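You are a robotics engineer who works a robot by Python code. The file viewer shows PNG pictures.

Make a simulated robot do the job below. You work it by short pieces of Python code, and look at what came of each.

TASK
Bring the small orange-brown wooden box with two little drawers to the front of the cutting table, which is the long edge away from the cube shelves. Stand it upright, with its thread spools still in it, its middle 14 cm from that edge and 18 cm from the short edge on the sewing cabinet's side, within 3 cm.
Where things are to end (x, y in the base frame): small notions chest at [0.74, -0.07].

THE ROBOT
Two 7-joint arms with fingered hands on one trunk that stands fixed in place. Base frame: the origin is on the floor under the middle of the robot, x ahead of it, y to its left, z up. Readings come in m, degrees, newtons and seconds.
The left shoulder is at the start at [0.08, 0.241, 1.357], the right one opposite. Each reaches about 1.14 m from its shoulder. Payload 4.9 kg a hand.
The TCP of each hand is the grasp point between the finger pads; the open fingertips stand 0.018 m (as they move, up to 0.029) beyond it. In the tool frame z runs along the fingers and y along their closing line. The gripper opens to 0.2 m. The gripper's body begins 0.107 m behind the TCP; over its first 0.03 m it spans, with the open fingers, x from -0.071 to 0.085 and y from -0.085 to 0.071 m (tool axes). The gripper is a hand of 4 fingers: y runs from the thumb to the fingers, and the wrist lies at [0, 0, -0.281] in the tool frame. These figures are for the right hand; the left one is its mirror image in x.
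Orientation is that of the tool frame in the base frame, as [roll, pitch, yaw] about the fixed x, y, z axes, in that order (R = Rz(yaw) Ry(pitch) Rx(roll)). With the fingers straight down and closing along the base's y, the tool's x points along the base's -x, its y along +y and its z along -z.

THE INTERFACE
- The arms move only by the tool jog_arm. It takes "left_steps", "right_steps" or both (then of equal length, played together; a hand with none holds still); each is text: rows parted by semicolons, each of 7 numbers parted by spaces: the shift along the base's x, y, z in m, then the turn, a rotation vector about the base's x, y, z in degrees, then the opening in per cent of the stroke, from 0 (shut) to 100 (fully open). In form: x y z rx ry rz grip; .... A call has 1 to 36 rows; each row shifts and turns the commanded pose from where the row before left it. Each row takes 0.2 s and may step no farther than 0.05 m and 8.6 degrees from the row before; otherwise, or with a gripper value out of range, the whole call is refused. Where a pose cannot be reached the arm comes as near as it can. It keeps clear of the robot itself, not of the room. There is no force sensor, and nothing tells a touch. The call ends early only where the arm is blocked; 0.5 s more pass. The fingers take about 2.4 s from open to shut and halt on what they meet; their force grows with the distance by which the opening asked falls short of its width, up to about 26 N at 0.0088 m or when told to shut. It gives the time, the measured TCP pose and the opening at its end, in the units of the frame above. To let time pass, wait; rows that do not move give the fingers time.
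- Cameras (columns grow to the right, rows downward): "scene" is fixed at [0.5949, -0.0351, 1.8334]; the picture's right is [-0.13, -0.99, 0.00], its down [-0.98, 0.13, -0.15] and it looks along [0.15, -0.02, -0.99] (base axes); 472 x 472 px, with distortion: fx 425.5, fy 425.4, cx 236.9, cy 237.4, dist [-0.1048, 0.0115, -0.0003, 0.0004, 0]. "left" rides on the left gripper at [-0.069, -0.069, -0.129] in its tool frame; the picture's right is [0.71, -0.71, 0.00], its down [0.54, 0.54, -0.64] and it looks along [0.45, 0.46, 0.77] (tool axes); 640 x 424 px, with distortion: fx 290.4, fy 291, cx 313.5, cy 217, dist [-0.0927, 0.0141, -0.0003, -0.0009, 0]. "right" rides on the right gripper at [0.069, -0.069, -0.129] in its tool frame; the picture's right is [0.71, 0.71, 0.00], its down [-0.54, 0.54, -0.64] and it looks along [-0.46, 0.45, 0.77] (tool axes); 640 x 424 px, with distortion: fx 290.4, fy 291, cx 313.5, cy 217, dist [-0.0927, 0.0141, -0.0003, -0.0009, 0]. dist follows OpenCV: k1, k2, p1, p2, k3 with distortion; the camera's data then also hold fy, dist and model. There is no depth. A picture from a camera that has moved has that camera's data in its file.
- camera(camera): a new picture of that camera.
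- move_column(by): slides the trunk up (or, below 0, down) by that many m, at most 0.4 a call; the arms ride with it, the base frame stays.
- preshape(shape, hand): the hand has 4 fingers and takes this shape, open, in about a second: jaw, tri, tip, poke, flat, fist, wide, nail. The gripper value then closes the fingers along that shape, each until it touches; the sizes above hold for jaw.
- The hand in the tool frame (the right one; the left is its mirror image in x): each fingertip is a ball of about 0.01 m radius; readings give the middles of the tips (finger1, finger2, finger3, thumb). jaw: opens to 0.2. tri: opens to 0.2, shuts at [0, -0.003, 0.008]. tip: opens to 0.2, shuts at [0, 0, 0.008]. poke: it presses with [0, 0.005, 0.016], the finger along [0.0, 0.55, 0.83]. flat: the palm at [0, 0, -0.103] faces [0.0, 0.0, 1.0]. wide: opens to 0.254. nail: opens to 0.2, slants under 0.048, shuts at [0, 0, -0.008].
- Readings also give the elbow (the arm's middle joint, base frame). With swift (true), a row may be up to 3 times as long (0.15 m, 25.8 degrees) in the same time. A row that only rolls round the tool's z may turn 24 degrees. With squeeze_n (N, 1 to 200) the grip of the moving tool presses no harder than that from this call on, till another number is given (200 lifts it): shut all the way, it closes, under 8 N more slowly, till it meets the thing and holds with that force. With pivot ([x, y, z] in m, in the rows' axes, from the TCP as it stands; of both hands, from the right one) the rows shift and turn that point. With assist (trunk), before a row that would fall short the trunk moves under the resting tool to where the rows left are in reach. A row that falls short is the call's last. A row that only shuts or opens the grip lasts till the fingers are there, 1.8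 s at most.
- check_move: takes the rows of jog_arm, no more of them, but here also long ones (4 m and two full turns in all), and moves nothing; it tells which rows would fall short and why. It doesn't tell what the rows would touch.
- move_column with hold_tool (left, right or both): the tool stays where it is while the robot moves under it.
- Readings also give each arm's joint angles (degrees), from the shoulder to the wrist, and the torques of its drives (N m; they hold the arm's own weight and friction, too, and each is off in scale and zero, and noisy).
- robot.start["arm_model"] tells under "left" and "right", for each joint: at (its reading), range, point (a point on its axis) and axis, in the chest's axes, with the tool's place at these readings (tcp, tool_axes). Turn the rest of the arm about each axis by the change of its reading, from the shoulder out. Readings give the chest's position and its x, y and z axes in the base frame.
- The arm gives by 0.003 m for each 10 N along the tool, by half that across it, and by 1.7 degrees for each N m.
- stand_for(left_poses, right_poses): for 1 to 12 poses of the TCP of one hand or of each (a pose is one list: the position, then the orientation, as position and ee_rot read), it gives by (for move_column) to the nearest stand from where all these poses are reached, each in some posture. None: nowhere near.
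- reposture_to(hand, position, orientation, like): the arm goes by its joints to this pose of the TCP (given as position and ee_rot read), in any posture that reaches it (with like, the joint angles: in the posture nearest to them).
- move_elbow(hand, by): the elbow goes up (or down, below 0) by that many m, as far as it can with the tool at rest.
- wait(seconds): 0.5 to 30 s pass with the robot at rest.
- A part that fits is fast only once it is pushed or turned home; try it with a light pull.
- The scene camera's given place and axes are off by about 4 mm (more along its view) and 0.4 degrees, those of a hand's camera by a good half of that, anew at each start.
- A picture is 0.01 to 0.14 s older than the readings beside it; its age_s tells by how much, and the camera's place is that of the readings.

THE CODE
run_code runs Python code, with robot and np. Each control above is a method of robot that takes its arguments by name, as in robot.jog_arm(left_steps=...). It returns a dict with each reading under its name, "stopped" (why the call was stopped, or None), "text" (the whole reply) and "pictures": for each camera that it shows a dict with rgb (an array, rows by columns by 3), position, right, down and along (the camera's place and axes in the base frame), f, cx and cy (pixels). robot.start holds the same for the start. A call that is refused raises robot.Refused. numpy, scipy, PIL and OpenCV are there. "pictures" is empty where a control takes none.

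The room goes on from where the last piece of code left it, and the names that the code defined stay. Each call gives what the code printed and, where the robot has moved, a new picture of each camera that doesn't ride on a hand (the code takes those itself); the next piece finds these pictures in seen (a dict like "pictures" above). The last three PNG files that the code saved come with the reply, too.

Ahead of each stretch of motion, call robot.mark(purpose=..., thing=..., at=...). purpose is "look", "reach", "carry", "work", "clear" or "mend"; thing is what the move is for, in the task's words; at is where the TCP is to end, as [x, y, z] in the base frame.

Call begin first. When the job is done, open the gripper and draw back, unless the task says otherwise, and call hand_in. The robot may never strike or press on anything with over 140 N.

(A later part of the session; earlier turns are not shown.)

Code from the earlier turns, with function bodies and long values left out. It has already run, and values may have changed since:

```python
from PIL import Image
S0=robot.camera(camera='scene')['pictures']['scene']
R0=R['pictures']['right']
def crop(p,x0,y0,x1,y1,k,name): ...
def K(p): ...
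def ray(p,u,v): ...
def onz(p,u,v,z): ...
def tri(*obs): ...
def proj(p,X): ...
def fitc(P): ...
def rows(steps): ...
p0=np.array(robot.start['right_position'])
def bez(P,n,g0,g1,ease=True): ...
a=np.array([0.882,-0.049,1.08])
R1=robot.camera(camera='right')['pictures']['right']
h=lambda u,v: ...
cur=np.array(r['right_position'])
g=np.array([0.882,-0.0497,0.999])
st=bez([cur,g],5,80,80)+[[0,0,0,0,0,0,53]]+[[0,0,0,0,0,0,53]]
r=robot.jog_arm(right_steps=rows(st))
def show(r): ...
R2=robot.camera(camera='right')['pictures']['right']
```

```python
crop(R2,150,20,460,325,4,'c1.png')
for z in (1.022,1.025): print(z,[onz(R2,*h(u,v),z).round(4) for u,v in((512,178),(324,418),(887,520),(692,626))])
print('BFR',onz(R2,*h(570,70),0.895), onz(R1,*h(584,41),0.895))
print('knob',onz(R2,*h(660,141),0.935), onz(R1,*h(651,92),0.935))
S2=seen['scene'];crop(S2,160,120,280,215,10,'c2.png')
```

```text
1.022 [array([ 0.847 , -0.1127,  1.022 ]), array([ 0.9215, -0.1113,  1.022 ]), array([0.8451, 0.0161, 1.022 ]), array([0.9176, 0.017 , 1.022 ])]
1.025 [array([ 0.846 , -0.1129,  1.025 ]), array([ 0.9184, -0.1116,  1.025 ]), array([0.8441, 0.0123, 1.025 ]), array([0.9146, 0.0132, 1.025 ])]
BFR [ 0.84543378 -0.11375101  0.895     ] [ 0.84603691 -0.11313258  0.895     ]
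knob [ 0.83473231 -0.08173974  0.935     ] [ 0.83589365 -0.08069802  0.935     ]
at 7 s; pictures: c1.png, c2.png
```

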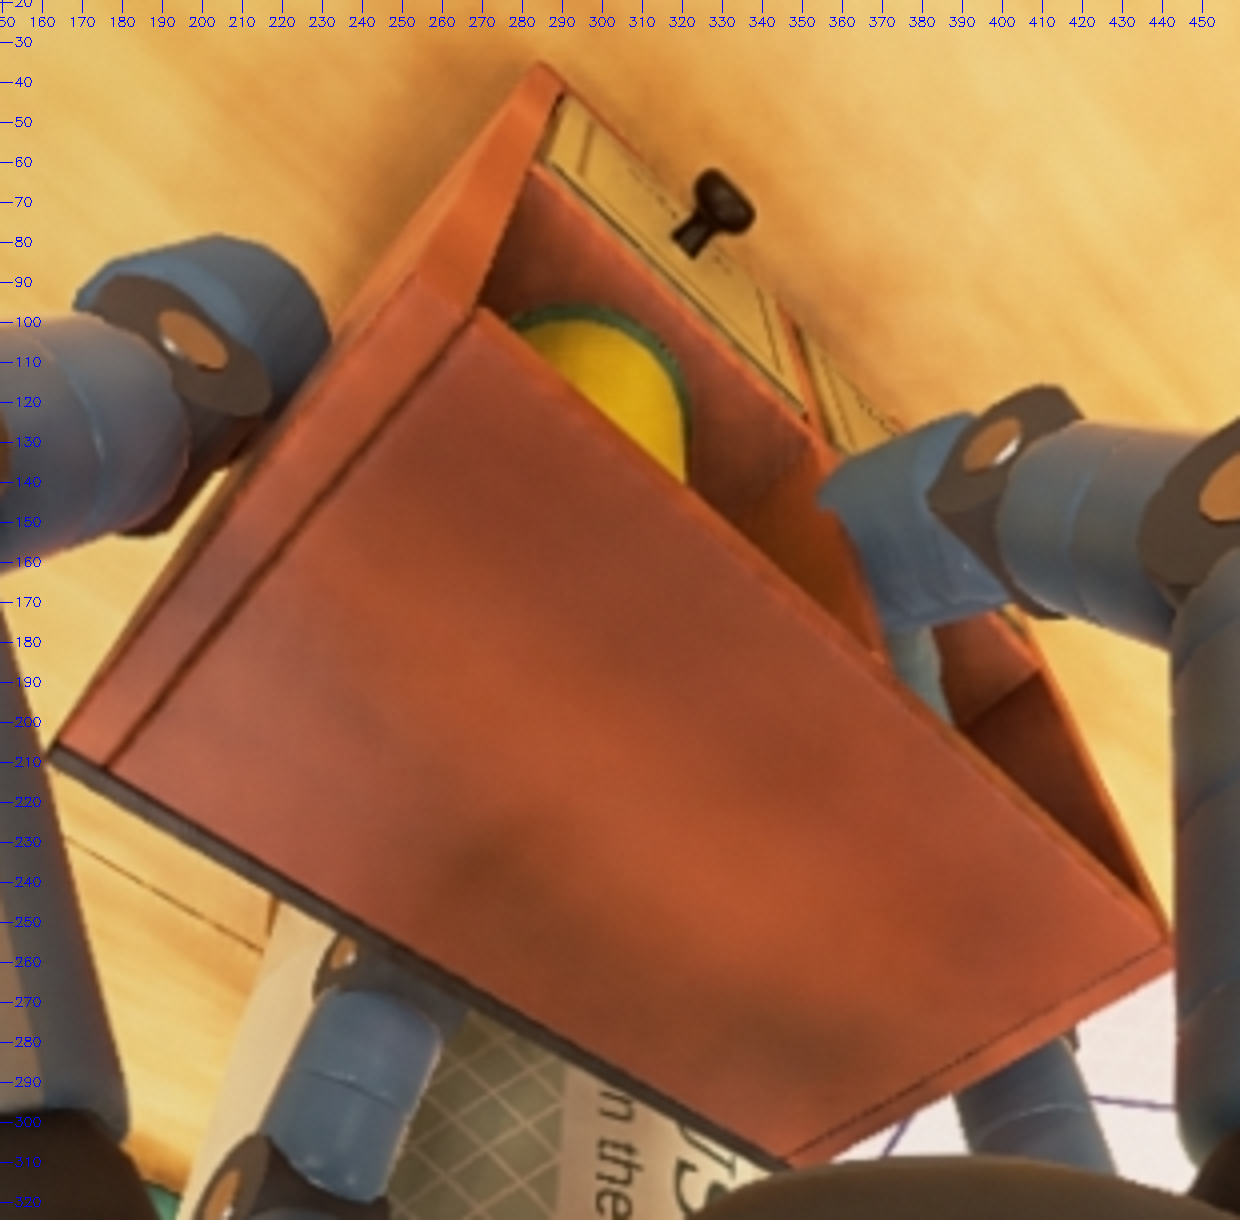

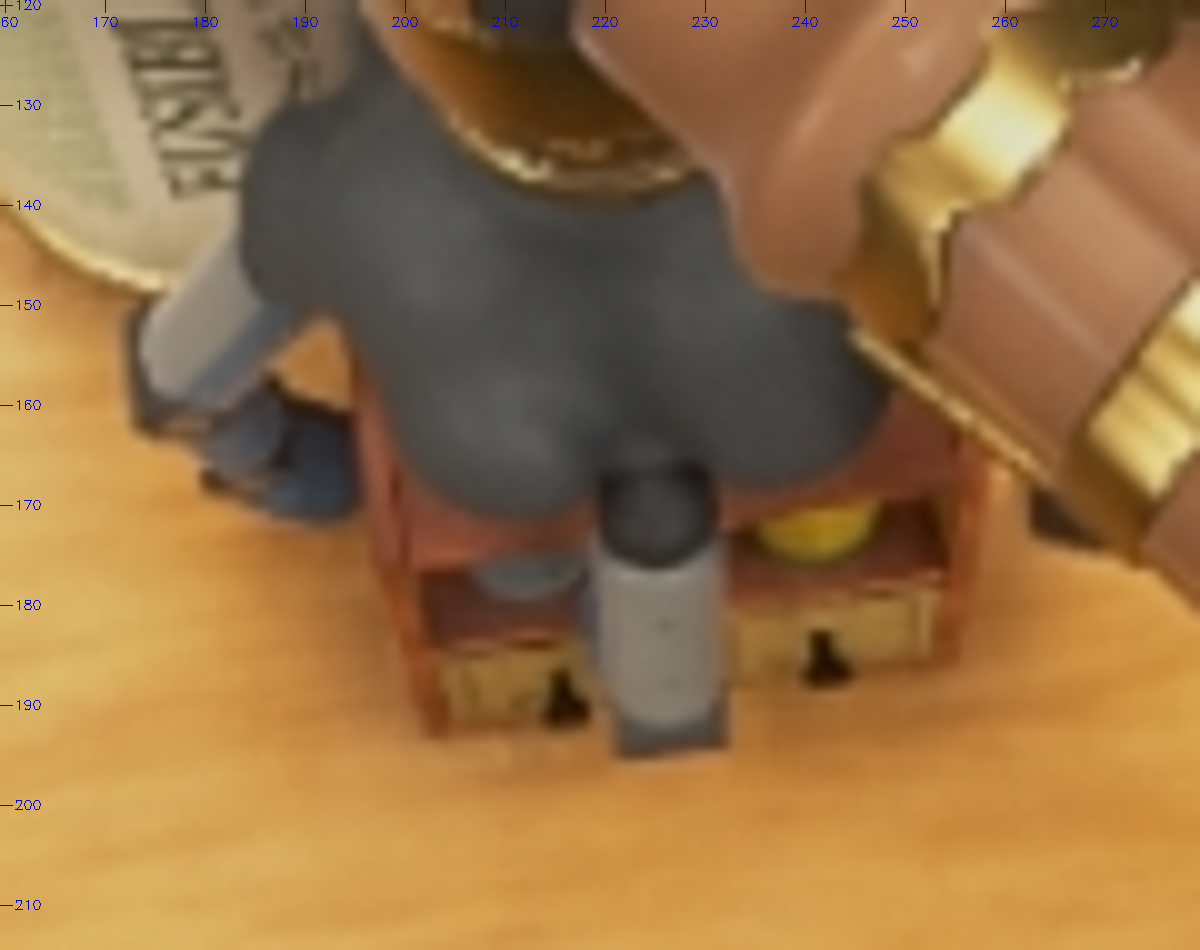

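```python
from scipy.spatial.transform import Rotation as Ro
def tips(r):
    M=Ro.from_euler('xyz',r['right_ee_rot'],degrees=True).as_matrix();return np.array(r['right_position'])+np.array(r['right_fingertips'])@M.T
T=tips(r);print(T.round(4));print(proj(S2,T).round(1));print((proj(R2,T)*2).round(1))
q=robot.camera(camera='scene');print(q.keys());print(q['text'])
```

```text
[[ 0.8314 -0.0504  0.9919]
 [ 0.883   0.0137  0.9902]
 [ 0.9246 -0.049   0.9937]
 [ 0.8814 -0.1225  0.9904]]
[[229.6 183.4]
 [195.7 163.6]
 [223.4 140.3]
 [261.2 156.2]]
[[764.6 278.3]
 [753.7 499.9]
 [533.  476. ]
 [411.2 216.6]]
dict_keys(['stopped', 'text', 'taken', 'pictures'])
taken
at 7 s; pictures: none, as the robot has not moved
```

```python
q=robot.check_move(right_steps='0 0 0.001 0 0 0 53');print(q['text'])
R3=robot.camera(camera='right')['pictures']['right'];S3=robot.camera(camera='scene')['pictures']['scene'];L3=robot.camera(camera='left')['pictures']['left']
crop(R3,40,20,560,380,3,'c1.png');crop(S3,160,120,280,215,10,'c2.png')
Image.fromarray(L3['rgb']).resize((1280,848),Image.LANCZOS).save('left3.png')
```

```text
every row is in reach
right fingertips at the last pose, as now bent (base frame): [[0.831, -0.051, 0.993], [0.882, 0.013, 0.992], [0.924, -0.05, 0.995], [0.881, -0.123, 0.992]]
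at 7 s; pictures: scene, c1.png, c2.png, left3.png
```

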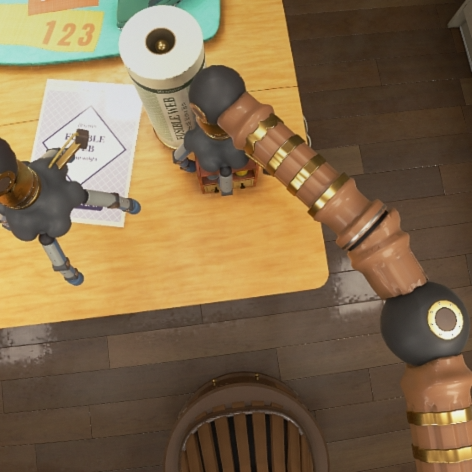

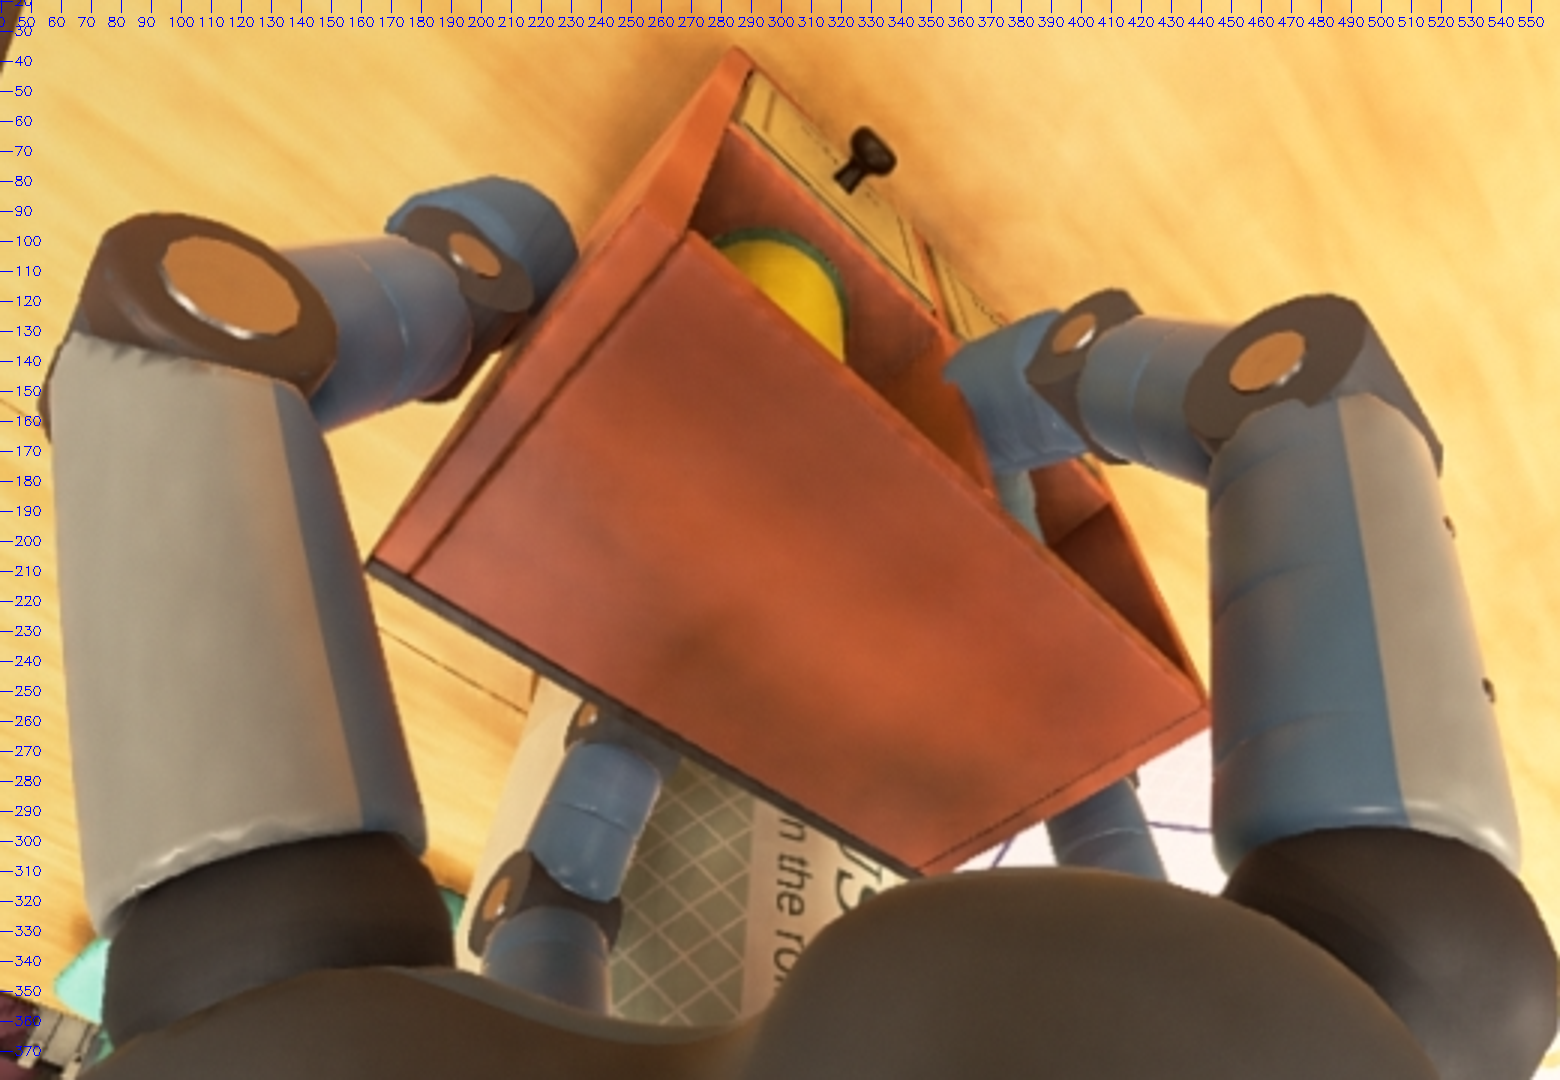

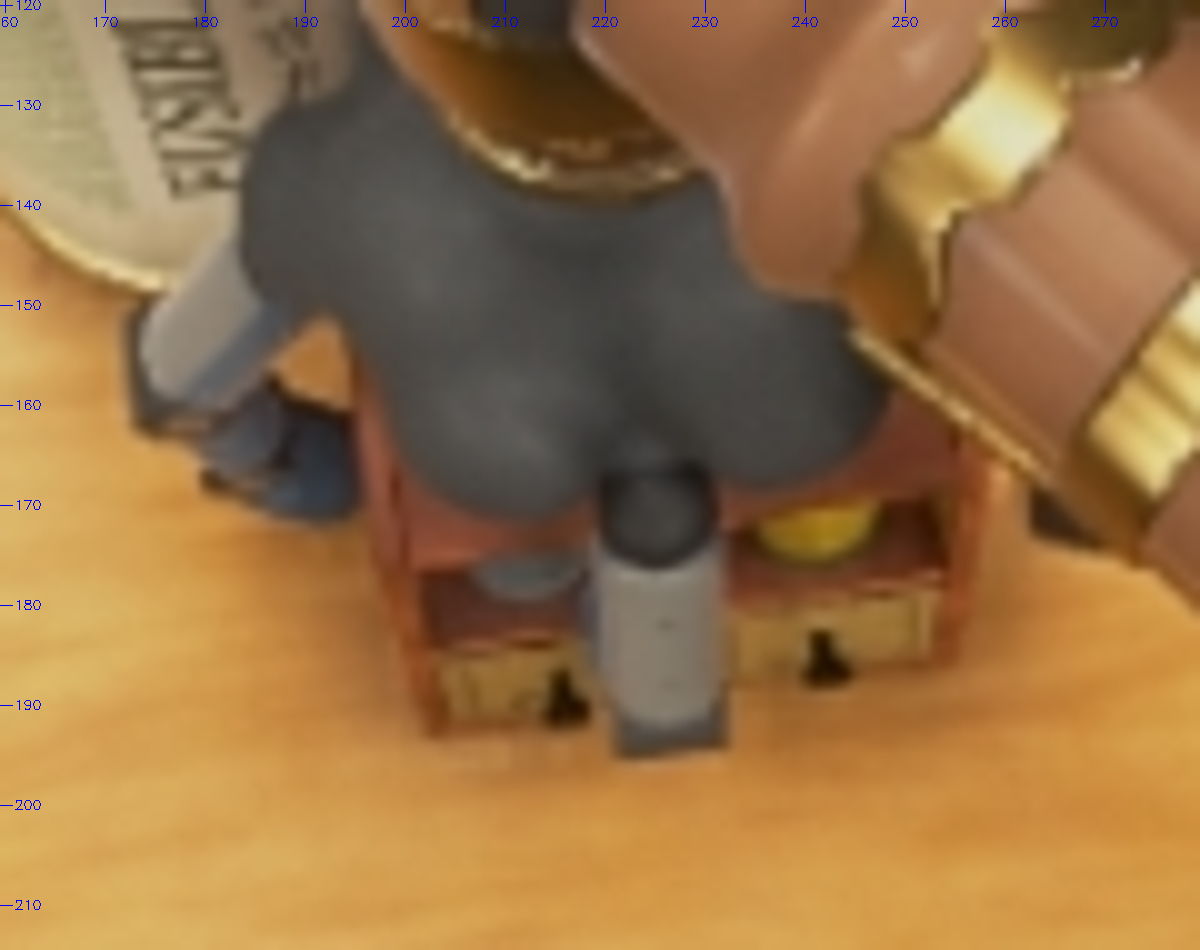

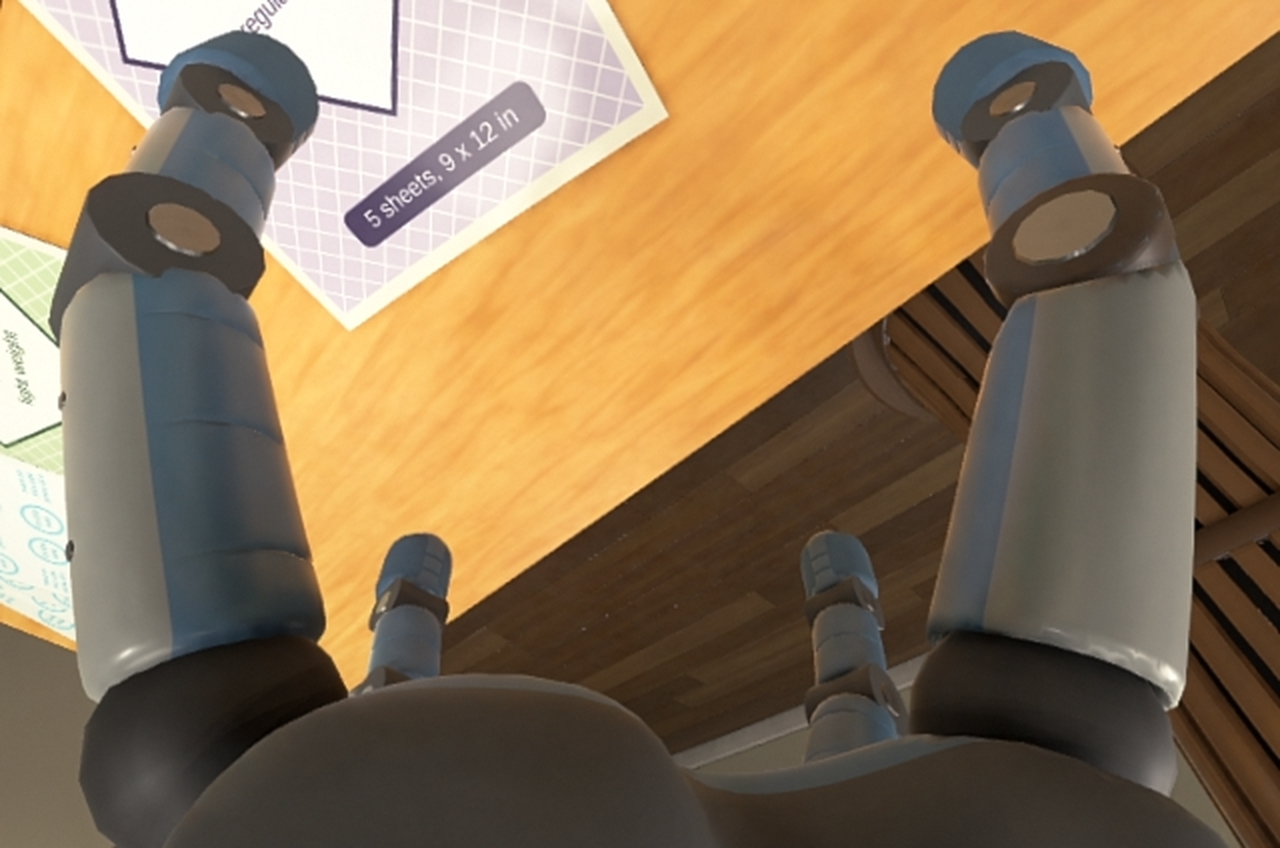

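```python
robot.mark(purpose='carry',thing='small orange-brown wooden box with two little drawers',at=[0.74,-0.068,0.999])
st=[[0,0,0.003,0,0,0,53],[-0.001,0,0.007,0,0,0,53],[-0.003,0,0.008,0,0,0,53],[-0.004,-0.001,0.006,0,0,0,53]]
r=robot.jog_arm(right_steps=rows(st));show(r)
R4=robot.camera(camera='right')['pictures']['right']
crop(R4,40,20,560,380,3,'c1.png')
```

```text
clock: 8.3
right_position: [0.8735, -0.0521, 1.0237]
right_ee_rot: [180.0, -0.2, 179.9]
right_grip_width: 0.1085
right_shape: jaw
right_fingertips: [[0.0494, 0.0006, 0.0061], [-0.0005, 0.0642, 0.0092], [-0.0483, -0.0008, 0.0058], [0.0002, -0.0723, 0.0078]]
right_joint angles: [11.4, 83.3, -83.9, 52.2, 80.8, -90.5, -49.6]
right_joint torques: [0.13, 43.66, 14.23, 0.49, 0.24, -0.17, -0.51]
right_elbow: [0.5249, -0.2904, 1.312]
right joints allow a turn about the tool's z of: [220.0, -120.0]
trunk travel left (down, up): [-0.379, 0.461]
chest position: [0.0085, 0.0017, 1.3587]
chest axes: [[1.0, 0.0, -0.0064], [0.0, 1.0, -0.0008], [0.0064, 0.0008, 1.0]] None
at 8 s; pictures: scene, c1.png
```

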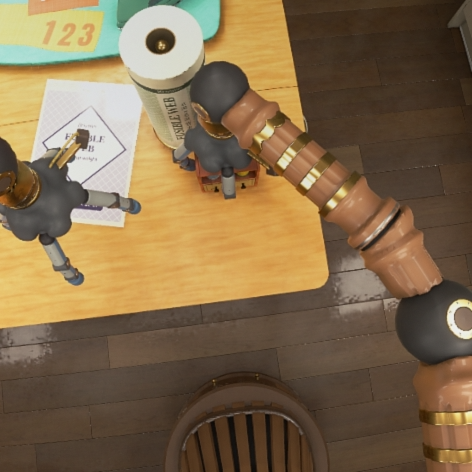

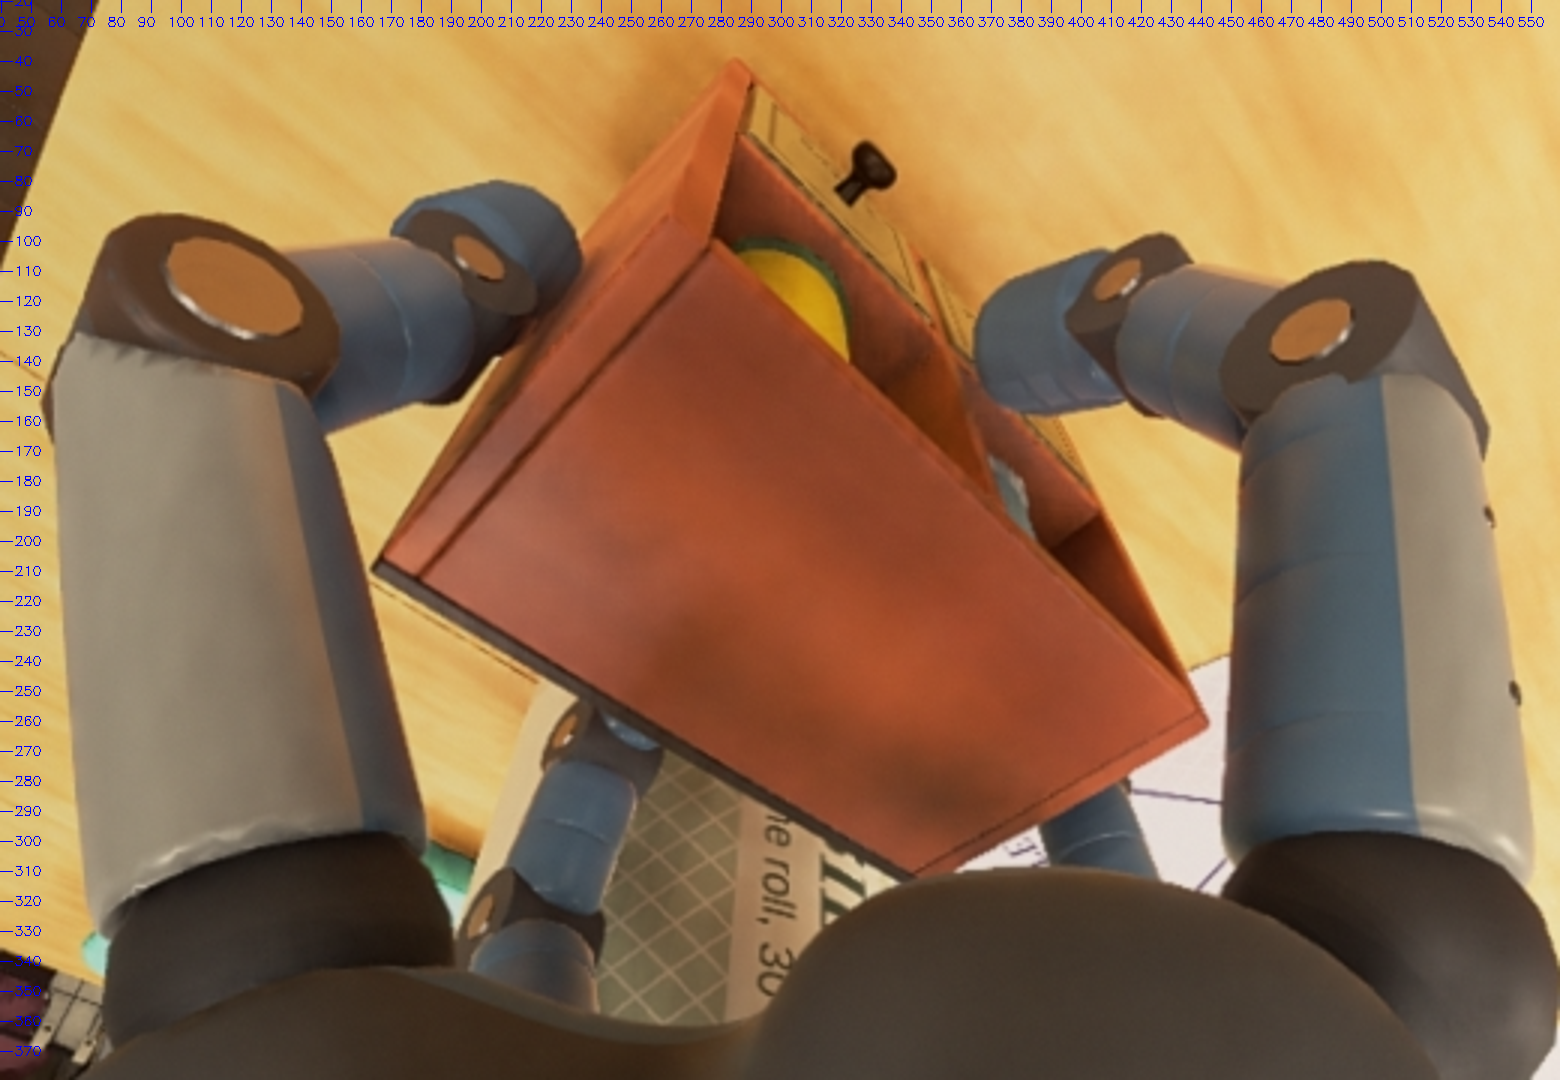

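```python
R5=robot.camera(camera='right')['pictures']['right']
crop(R5,150,20,460,325,4,'c1.png')
from scipy.optimize import least_squares
W,D,H=0.1245,0.071,0.129
M={'TFR':[-D/2,-W/2,H],'TBR':[D/2,-W/2,H],'TFL':[-D/2,W/2,H],'TBL':[D/2,W/2,H],'BFR':[-D/2,-W/2,0],'BFL':[-D/2,W/2,0],'BBR':[D/2,-W/2,0]}
def pose(obs,x0):
    def f(x):
        Rm=Ro.from_rotvec(x[3:]).as_matrix()
        return np.concatenate([proj(p,x[:3]+Rm@M[k])[0]-uv for p,k,uv in obs])
    s=least_squares(f,np.r_[x0,0,0,0]);return s.x[:3].round(4),np.degrees(s.x[3:]).round(1),np.abs(s.fun).max().round(1)
print(pose([(R3,'TFR',(255.5,88.5)),(R3,'TBR',(160.8,208.5)),(R3,'TFL',(443.5,260)),(R3,'TBL',(346,313)),(R3,'BFR',(284.5,34.5))],[.88,-.05,.895]))
print(pose([(R4,'TFR',(262.5,90)),(R4,'TBR',(163,209.5)),(R4,'TFL',(443,260.5)),(R4,'TBL',(343.5,314)),(R4,'BFR',(285,38.7))],[.88,-.05,.895]))
print(robot.check_move(right_steps='0 0 0.001 0 0 0 53')['text'])
```

```text
(array([ 0.8796, -0.0515,  0.8975]), array([-0.5,  0.1,  0.9]), np.float64(0.8))
(array([ 0.8763, -0.0532,  0.9217]), array([-0.7, -1.2, -0.2]), np.float64(0.8))
every row is in reach
right fingertips at the last pose, as now bent (base frame): [[0.824, -0.051, 1.018], [0.875, 0.013, 1.015], [0.921, -0.051, 1.018], [0.873, -0.123, 1.016]]
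at 8 s; pictures: scene, c1.png
```

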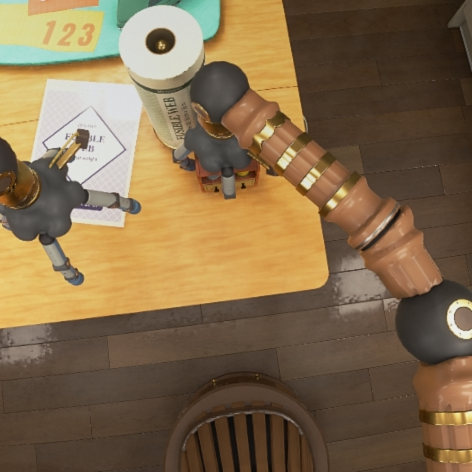

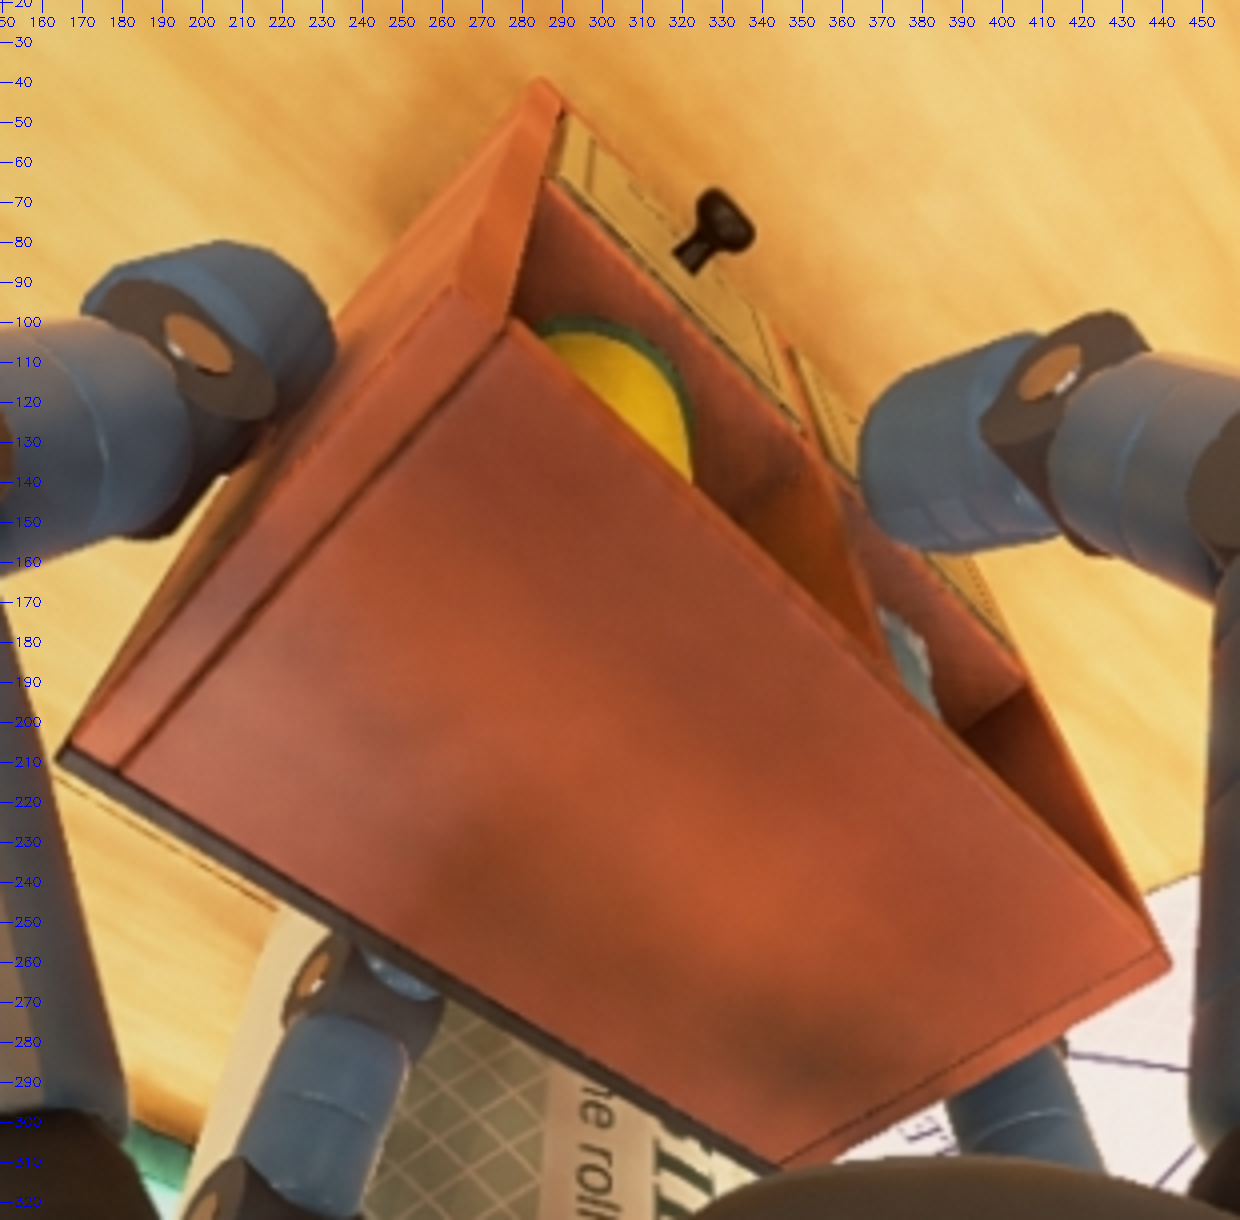

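```python
cur=np.array(r['right_position']);t=np.array([0.7385,-0.0675,0.9985])
st=bez([cur,[0.77,-0.064,1.03],[0.7385,-0.0675,1.03],[0.7385,-0.0675,1.025],t],13,53,53)
print(np.cumsum(np.array(st)[:,:3],0).round(4)+cur)
r=robot.jog_arm(right_steps=rows(st));show(r)
R6=robot.camera(camera='right')['pictures']['right']
crop(R6,150,20,460,325,4,'c1.png')
```

```text
[[ 0.8712 -0.0524  1.0238]
 [ 0.8646 -0.0531  1.0242]
 [ 0.854  -0.0543  1.0249]
 [ 0.8399 -0.056   1.0256]
 [ 0.8233 -0.0579  1.0265]
 [ 0.8051 -0.0599  1.0273]
 [ 0.7864 -0.0621  1.0278]
 [ 0.7682 -0.0642  1.0277]
 [ 0.7517 -0.066   1.0257]
 [ 0.7405 -0.0673  1.018 ]
 [ 0.7386 -0.0675  1.0075]
 [ 0.7385 -0.0675  1.0008]
 [ 0.7385 -0.0675  0.9985]]
clock: 11.2
right_position: [0.7382, -0.0668, 0.9984]
right_ee_rot: [179.9, -0.1, 179.8]
right_grip_width: 0.1083
right_shape: jaw
right_fingertips: [[0.0494, 0.0006, 0.0071], [-0.0017, 0.0639, 0.0081], [-0.0489, -0.0006, 0.0068], [0.0002, -0.0723, 0.0078]]
right_joint angles: [27.3, 78.2, -86.9, 87.7, 77.8, -92.4, -30.1]
right_joint torques: [1.4, 32.13, 14.23, 1.47, 0.52, -0.37, -0.51]
right_elbow: [0.4904, -0.4044, 1.2739]
right joints allow a turn about the tool's z of: [210.0, -140.0]
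trunk travel left (down, up): [-0.379, 0.461]
chest position: [0.0069, 0.0008, 1.364]
chest axes: [[1.0, 0.0, -0.0058], [0.0, 1.0, -0.0005], [0.0058, 0.0005, 1.0]] None
at 11 s; pictures: scene, c1.png
```

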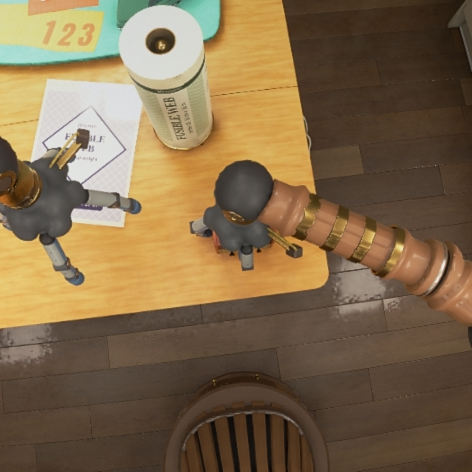

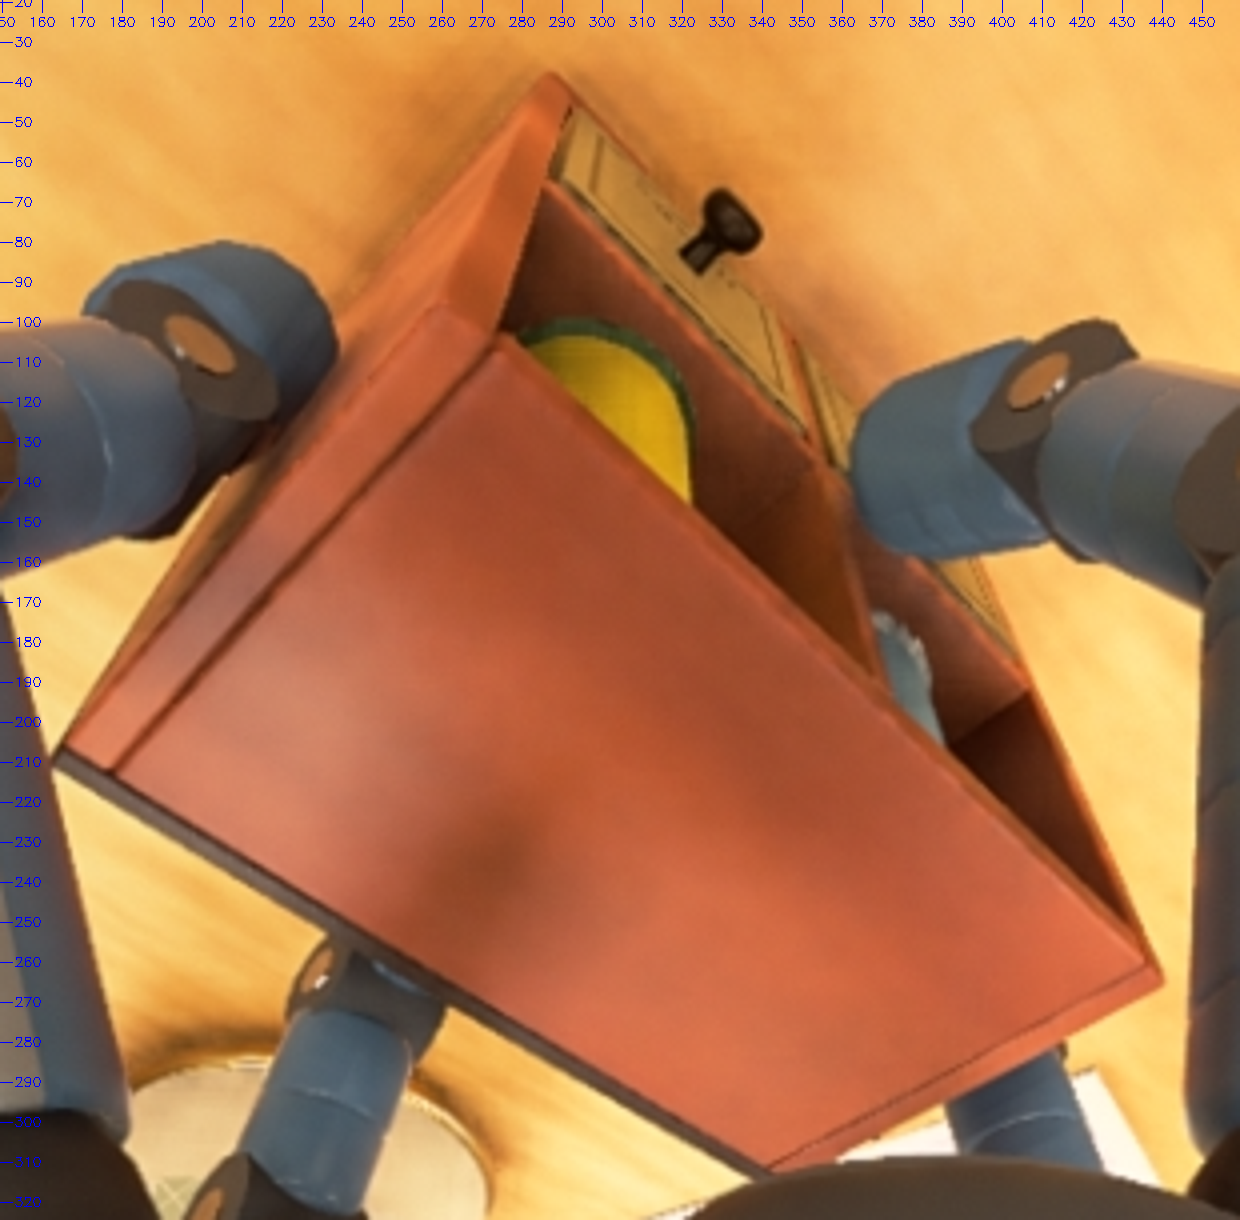

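```python
print(pose([(R6,'TFR',(260,94)),(R6,'TBR',(162,210.3)),(R6,'TFL',(441,265)),(R6,'TBL',(342,314.5)),(R6,'BFR',(287,37))],[.74,-.07,.895]))
cur=np.array(r['right_position'])
st_up=bez([cur,cur+[0,0,0.12],cur+[0,-0.02,0.15],[0.72,-0.24,1.16]],9,85,100)
print((np.cumsum(np.array(st_up)[:,:3],0)+cur).round(3), max(np.linalg.norm(s[:3]) for s in st_up))
print(robot.check_move(right_steps=rows(st_up))['text'])
```

```text
(array([ 0.7384, -0.0677,  0.8975]), array([-0.4,  0.2, -0.5]), np.float64(1.0))
[[ 0.738 -0.067  1.007]
 [ 0.738 -0.067  1.031]
 [ 0.738 -0.071  1.068]
 [ 0.737 -0.088  1.111]
 [ 0.733 -0.127  1.14 ]
 [ 0.728 -0.171  1.152]
 [ 0.724 -0.207  1.157]
 [ 0.721 -0.232  1.159]
 [ 0.72  -0.24   1.16 ]] 0.04821987989854764
every row is in reach
right fingertips at the last pose, as now bent (base frame): [[0.671, -0.24, 1.153], [0.722, -0.176, 1.152], [0.769, -0.24, 1.154], [0.72, -0.312, 1.152]]
at 11 s; pictures: scene
```

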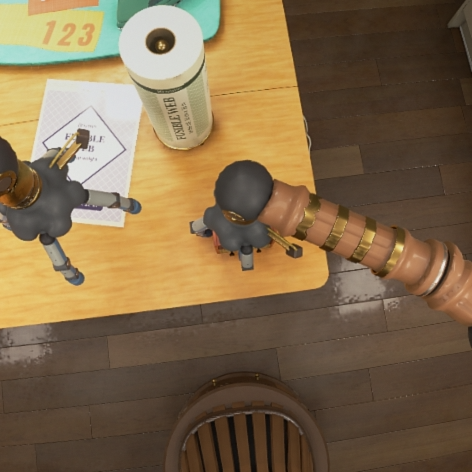

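```python
robot.mark(purpose='clear',thing='small orange-brown wooden box with two little drawers',at=[0.72,-0.24,1.16])
r=robot.jog_arm(right_steps='0 0 0 0 0 0 85');show(r)
if r['right_grip_width']>0.155 and r['stopped'] is None:
    r=robot.jog_arm(right_steps=rows(bez([cur,cur+[0,0,0.12],cur+[0,-0.02,0.15],[0.72,-0.24,1.16]],10,85,100)));show(r)
R7=robot.camera(camera='right')['pictures']['right'];S7=robot.camera(camera='scene')['pictures']['scene']
Image.fromarray(R7['rgb']).resize((1280,848),Image.LANCZOS).save('right7.png')
crop(S7,190,185,290,270,12,'c2.png')
```

```text
clock: 13.7
right_position: [0.7383, -0.0658, 0.998]
right_ee_rot: [180.0, -0.2, 179.9]
right_grip_width: 0.1718
right_shape: jaw
right_fingertips: [[0.0932, -0.0008, 0.0071], [0.0, 0.0949, 0.0096], [-0.0942, -0.0002, 0.0086], [0.0003, -0.095, 0.0076]]
right_joint angles: [27.0, 78.1, -86.9, 87.4, 77.8, -92.3, -30.2]
right_joint torques: [1.03, 34.05, 16.28, 1.22, 0.12, -0.19, -0.28]
right_elbow: [0.4904, -0.401, 1.2733]
right joints allow a turn about the tool's z of: [210.0, -140.0]
trunk travel left (down, up): [-0.379, 0.461]
chest position: [0.0069, 0.0009, 1.3638]
chest axes: [[1.0, 0.0, -0.0058], [0.0, 1.0, -0.0006], [0.0058, 0.0006, 1.0]] None
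clock: 16.9
right_position: [0.7195, -0.2396, 1.1596]
right_ee_rot: [180.0, -0.2, 179.9]
right_grip_width: 0.1992
right_shape: jaw
right_fingertips: [[0.1095, 0.0004, 0.0083], [0.0003, 0.1095, 0.0085], [-0.1102, 0.0003, 0.0088], [0.0, -0.1099, 0.0086]]
right_joint angles: [44.9, 90.2, -79.2, 95.8, 91.2, -100.6, -39.0]
right_joint torques: [1.67, 31.9, 16.31, -1.22, 0.03, 0.0, -0.47]
right_elbow: [0.4258, -0.529, 1.3663]
right joints allow a turn about the tool's z of: [210.0, -130.0]
trunk travel left (down, up): [-0.375, 0.465]
chest position: [0.0071, 0.0002, 1.3581]
chest axes: [[1.0, 0.0, -0.0056], [0.0, 1.0, 0.0001], [0.0056, -0.0001, 1.0]] None
at 17 s; pictures: scene, right7.png, c2.png
```

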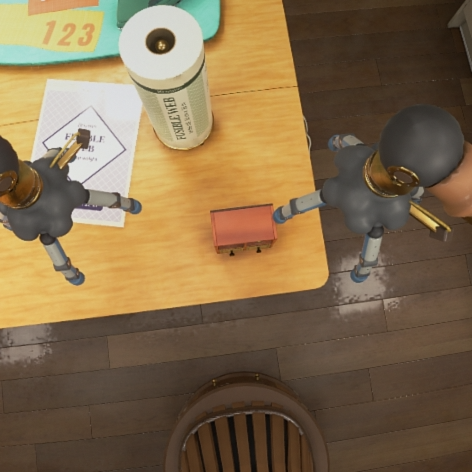

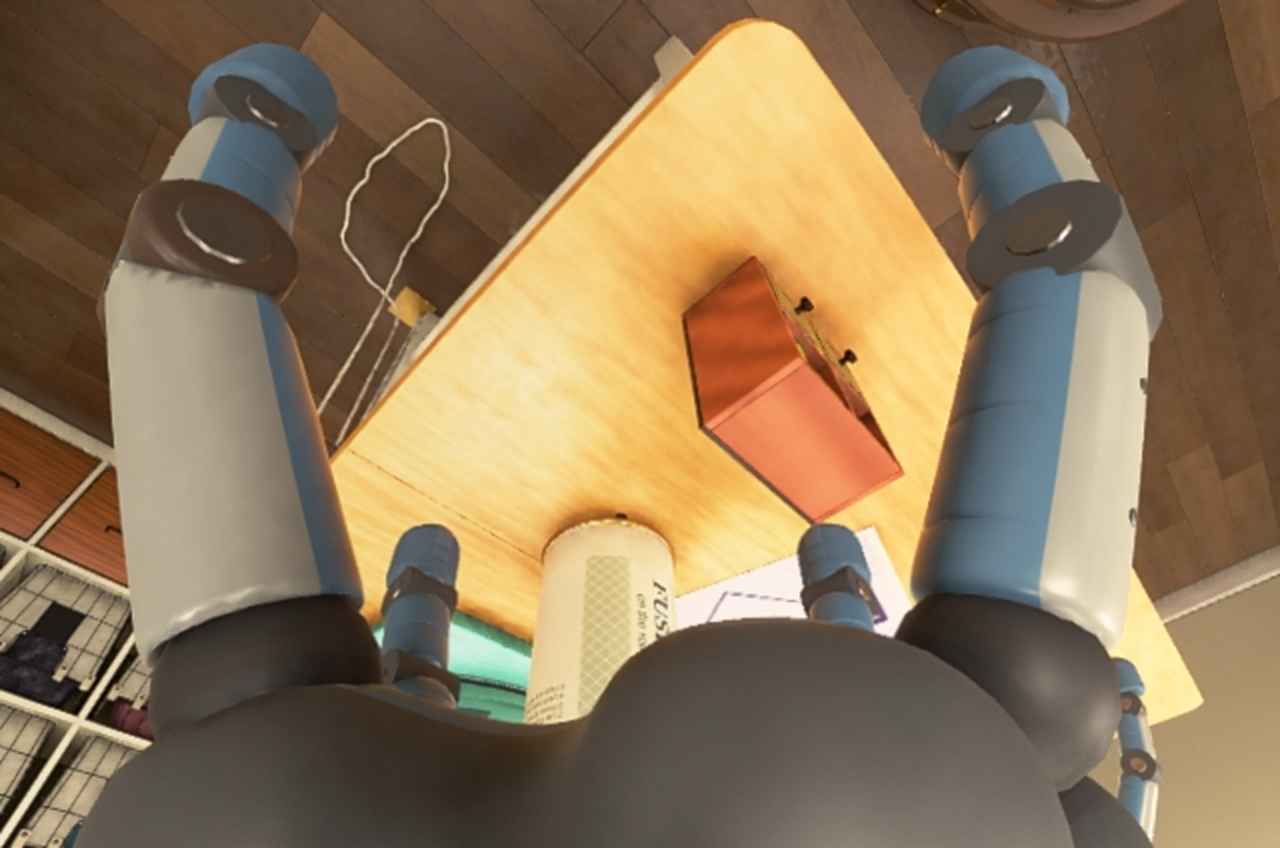

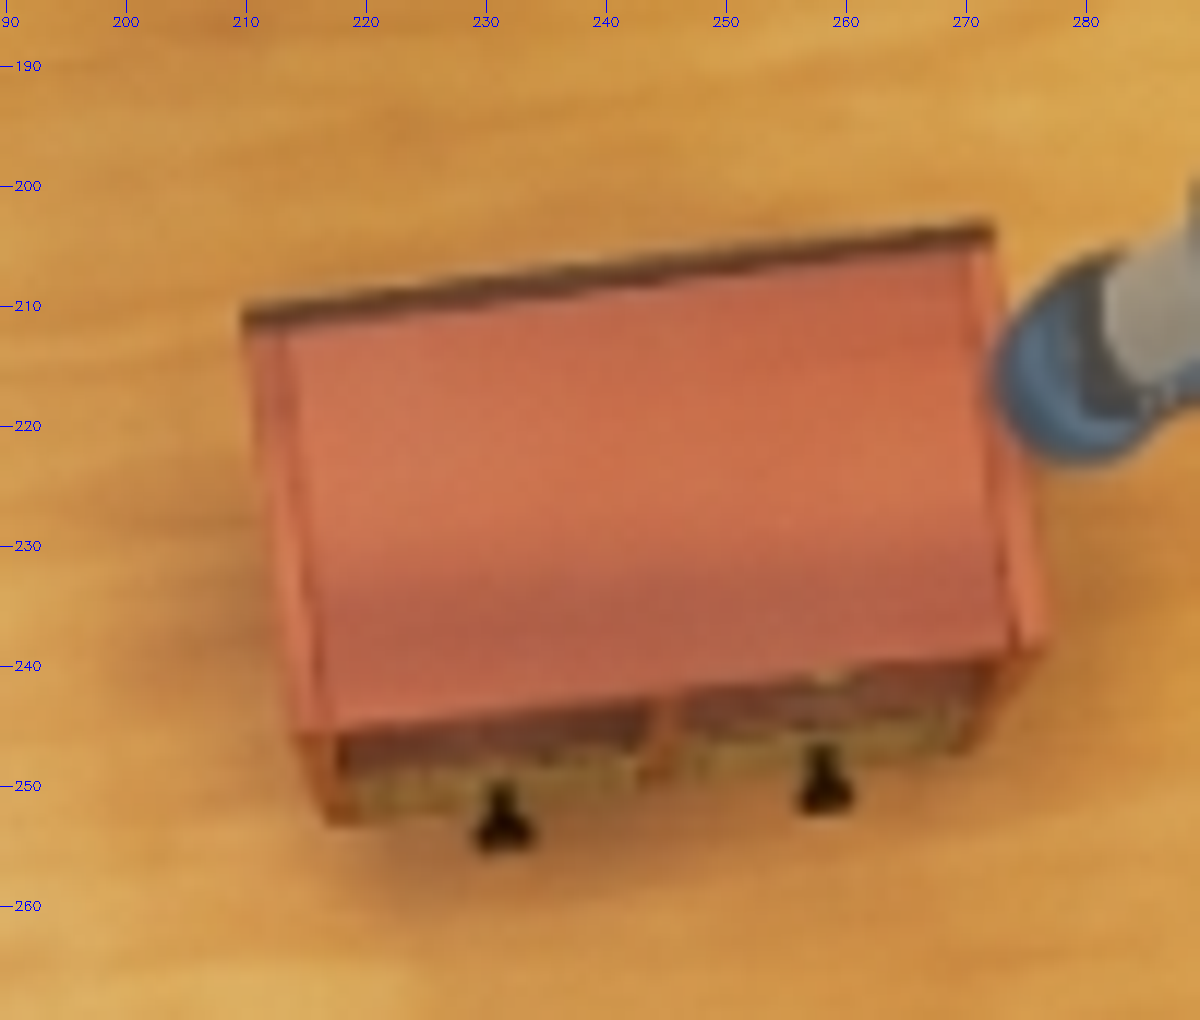

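```python
print(pose([(S7,'TFR',(277,238.5)),(S7,'TBR',(272.3,202.7)),(S7,'TFL',(213.8,245.8)),(S7,'TBL',(209.6,210)),(R7,'BFR',h(754,255)),(R7,'BBR',h(682,318)),(R7,'TBR',h(700,428)),(R7,'TFL',h(903,473))],[.74,-.07,.895]))
crop(R7,330,115,465,270,8,'c1.png')
print(onz(R7,*h(621,517),0.897), proj(S7,onz(R7,*h(621,517),0.897)))
def cr(p,x0,y0,x1,y1,k): return np.array(Image.fromarray(p['rgb'][y0:y1,x0:x1]).resize(((x1-x0)*k,(y1-y0)*k),Image.BICUBIC))
Image.fromarray(np.hstack([cr(R7,280,235,340,295,10),cr(S7,165,110,225,170,10)])).save('c2.png')
d=np.abs(S7['rgb'].astype(int)-S0['rgb'].astype(int)).max(2)
Image.fromarray(np.clip(d*4,0,255).astype(np.uint8)).resize((944,944)).save('diff.png')
```

```text
(array([ 0.7385, -0.0677,  0.8961]), array([-1.1, -0.1, -0.8]), np.float64(1.1))
[ 0.96315298 -0.00532158  0.897     ] [[203.93310438 142.42824396]]
at 17 s; pictures: c1.png, c2.png, diff.png
```

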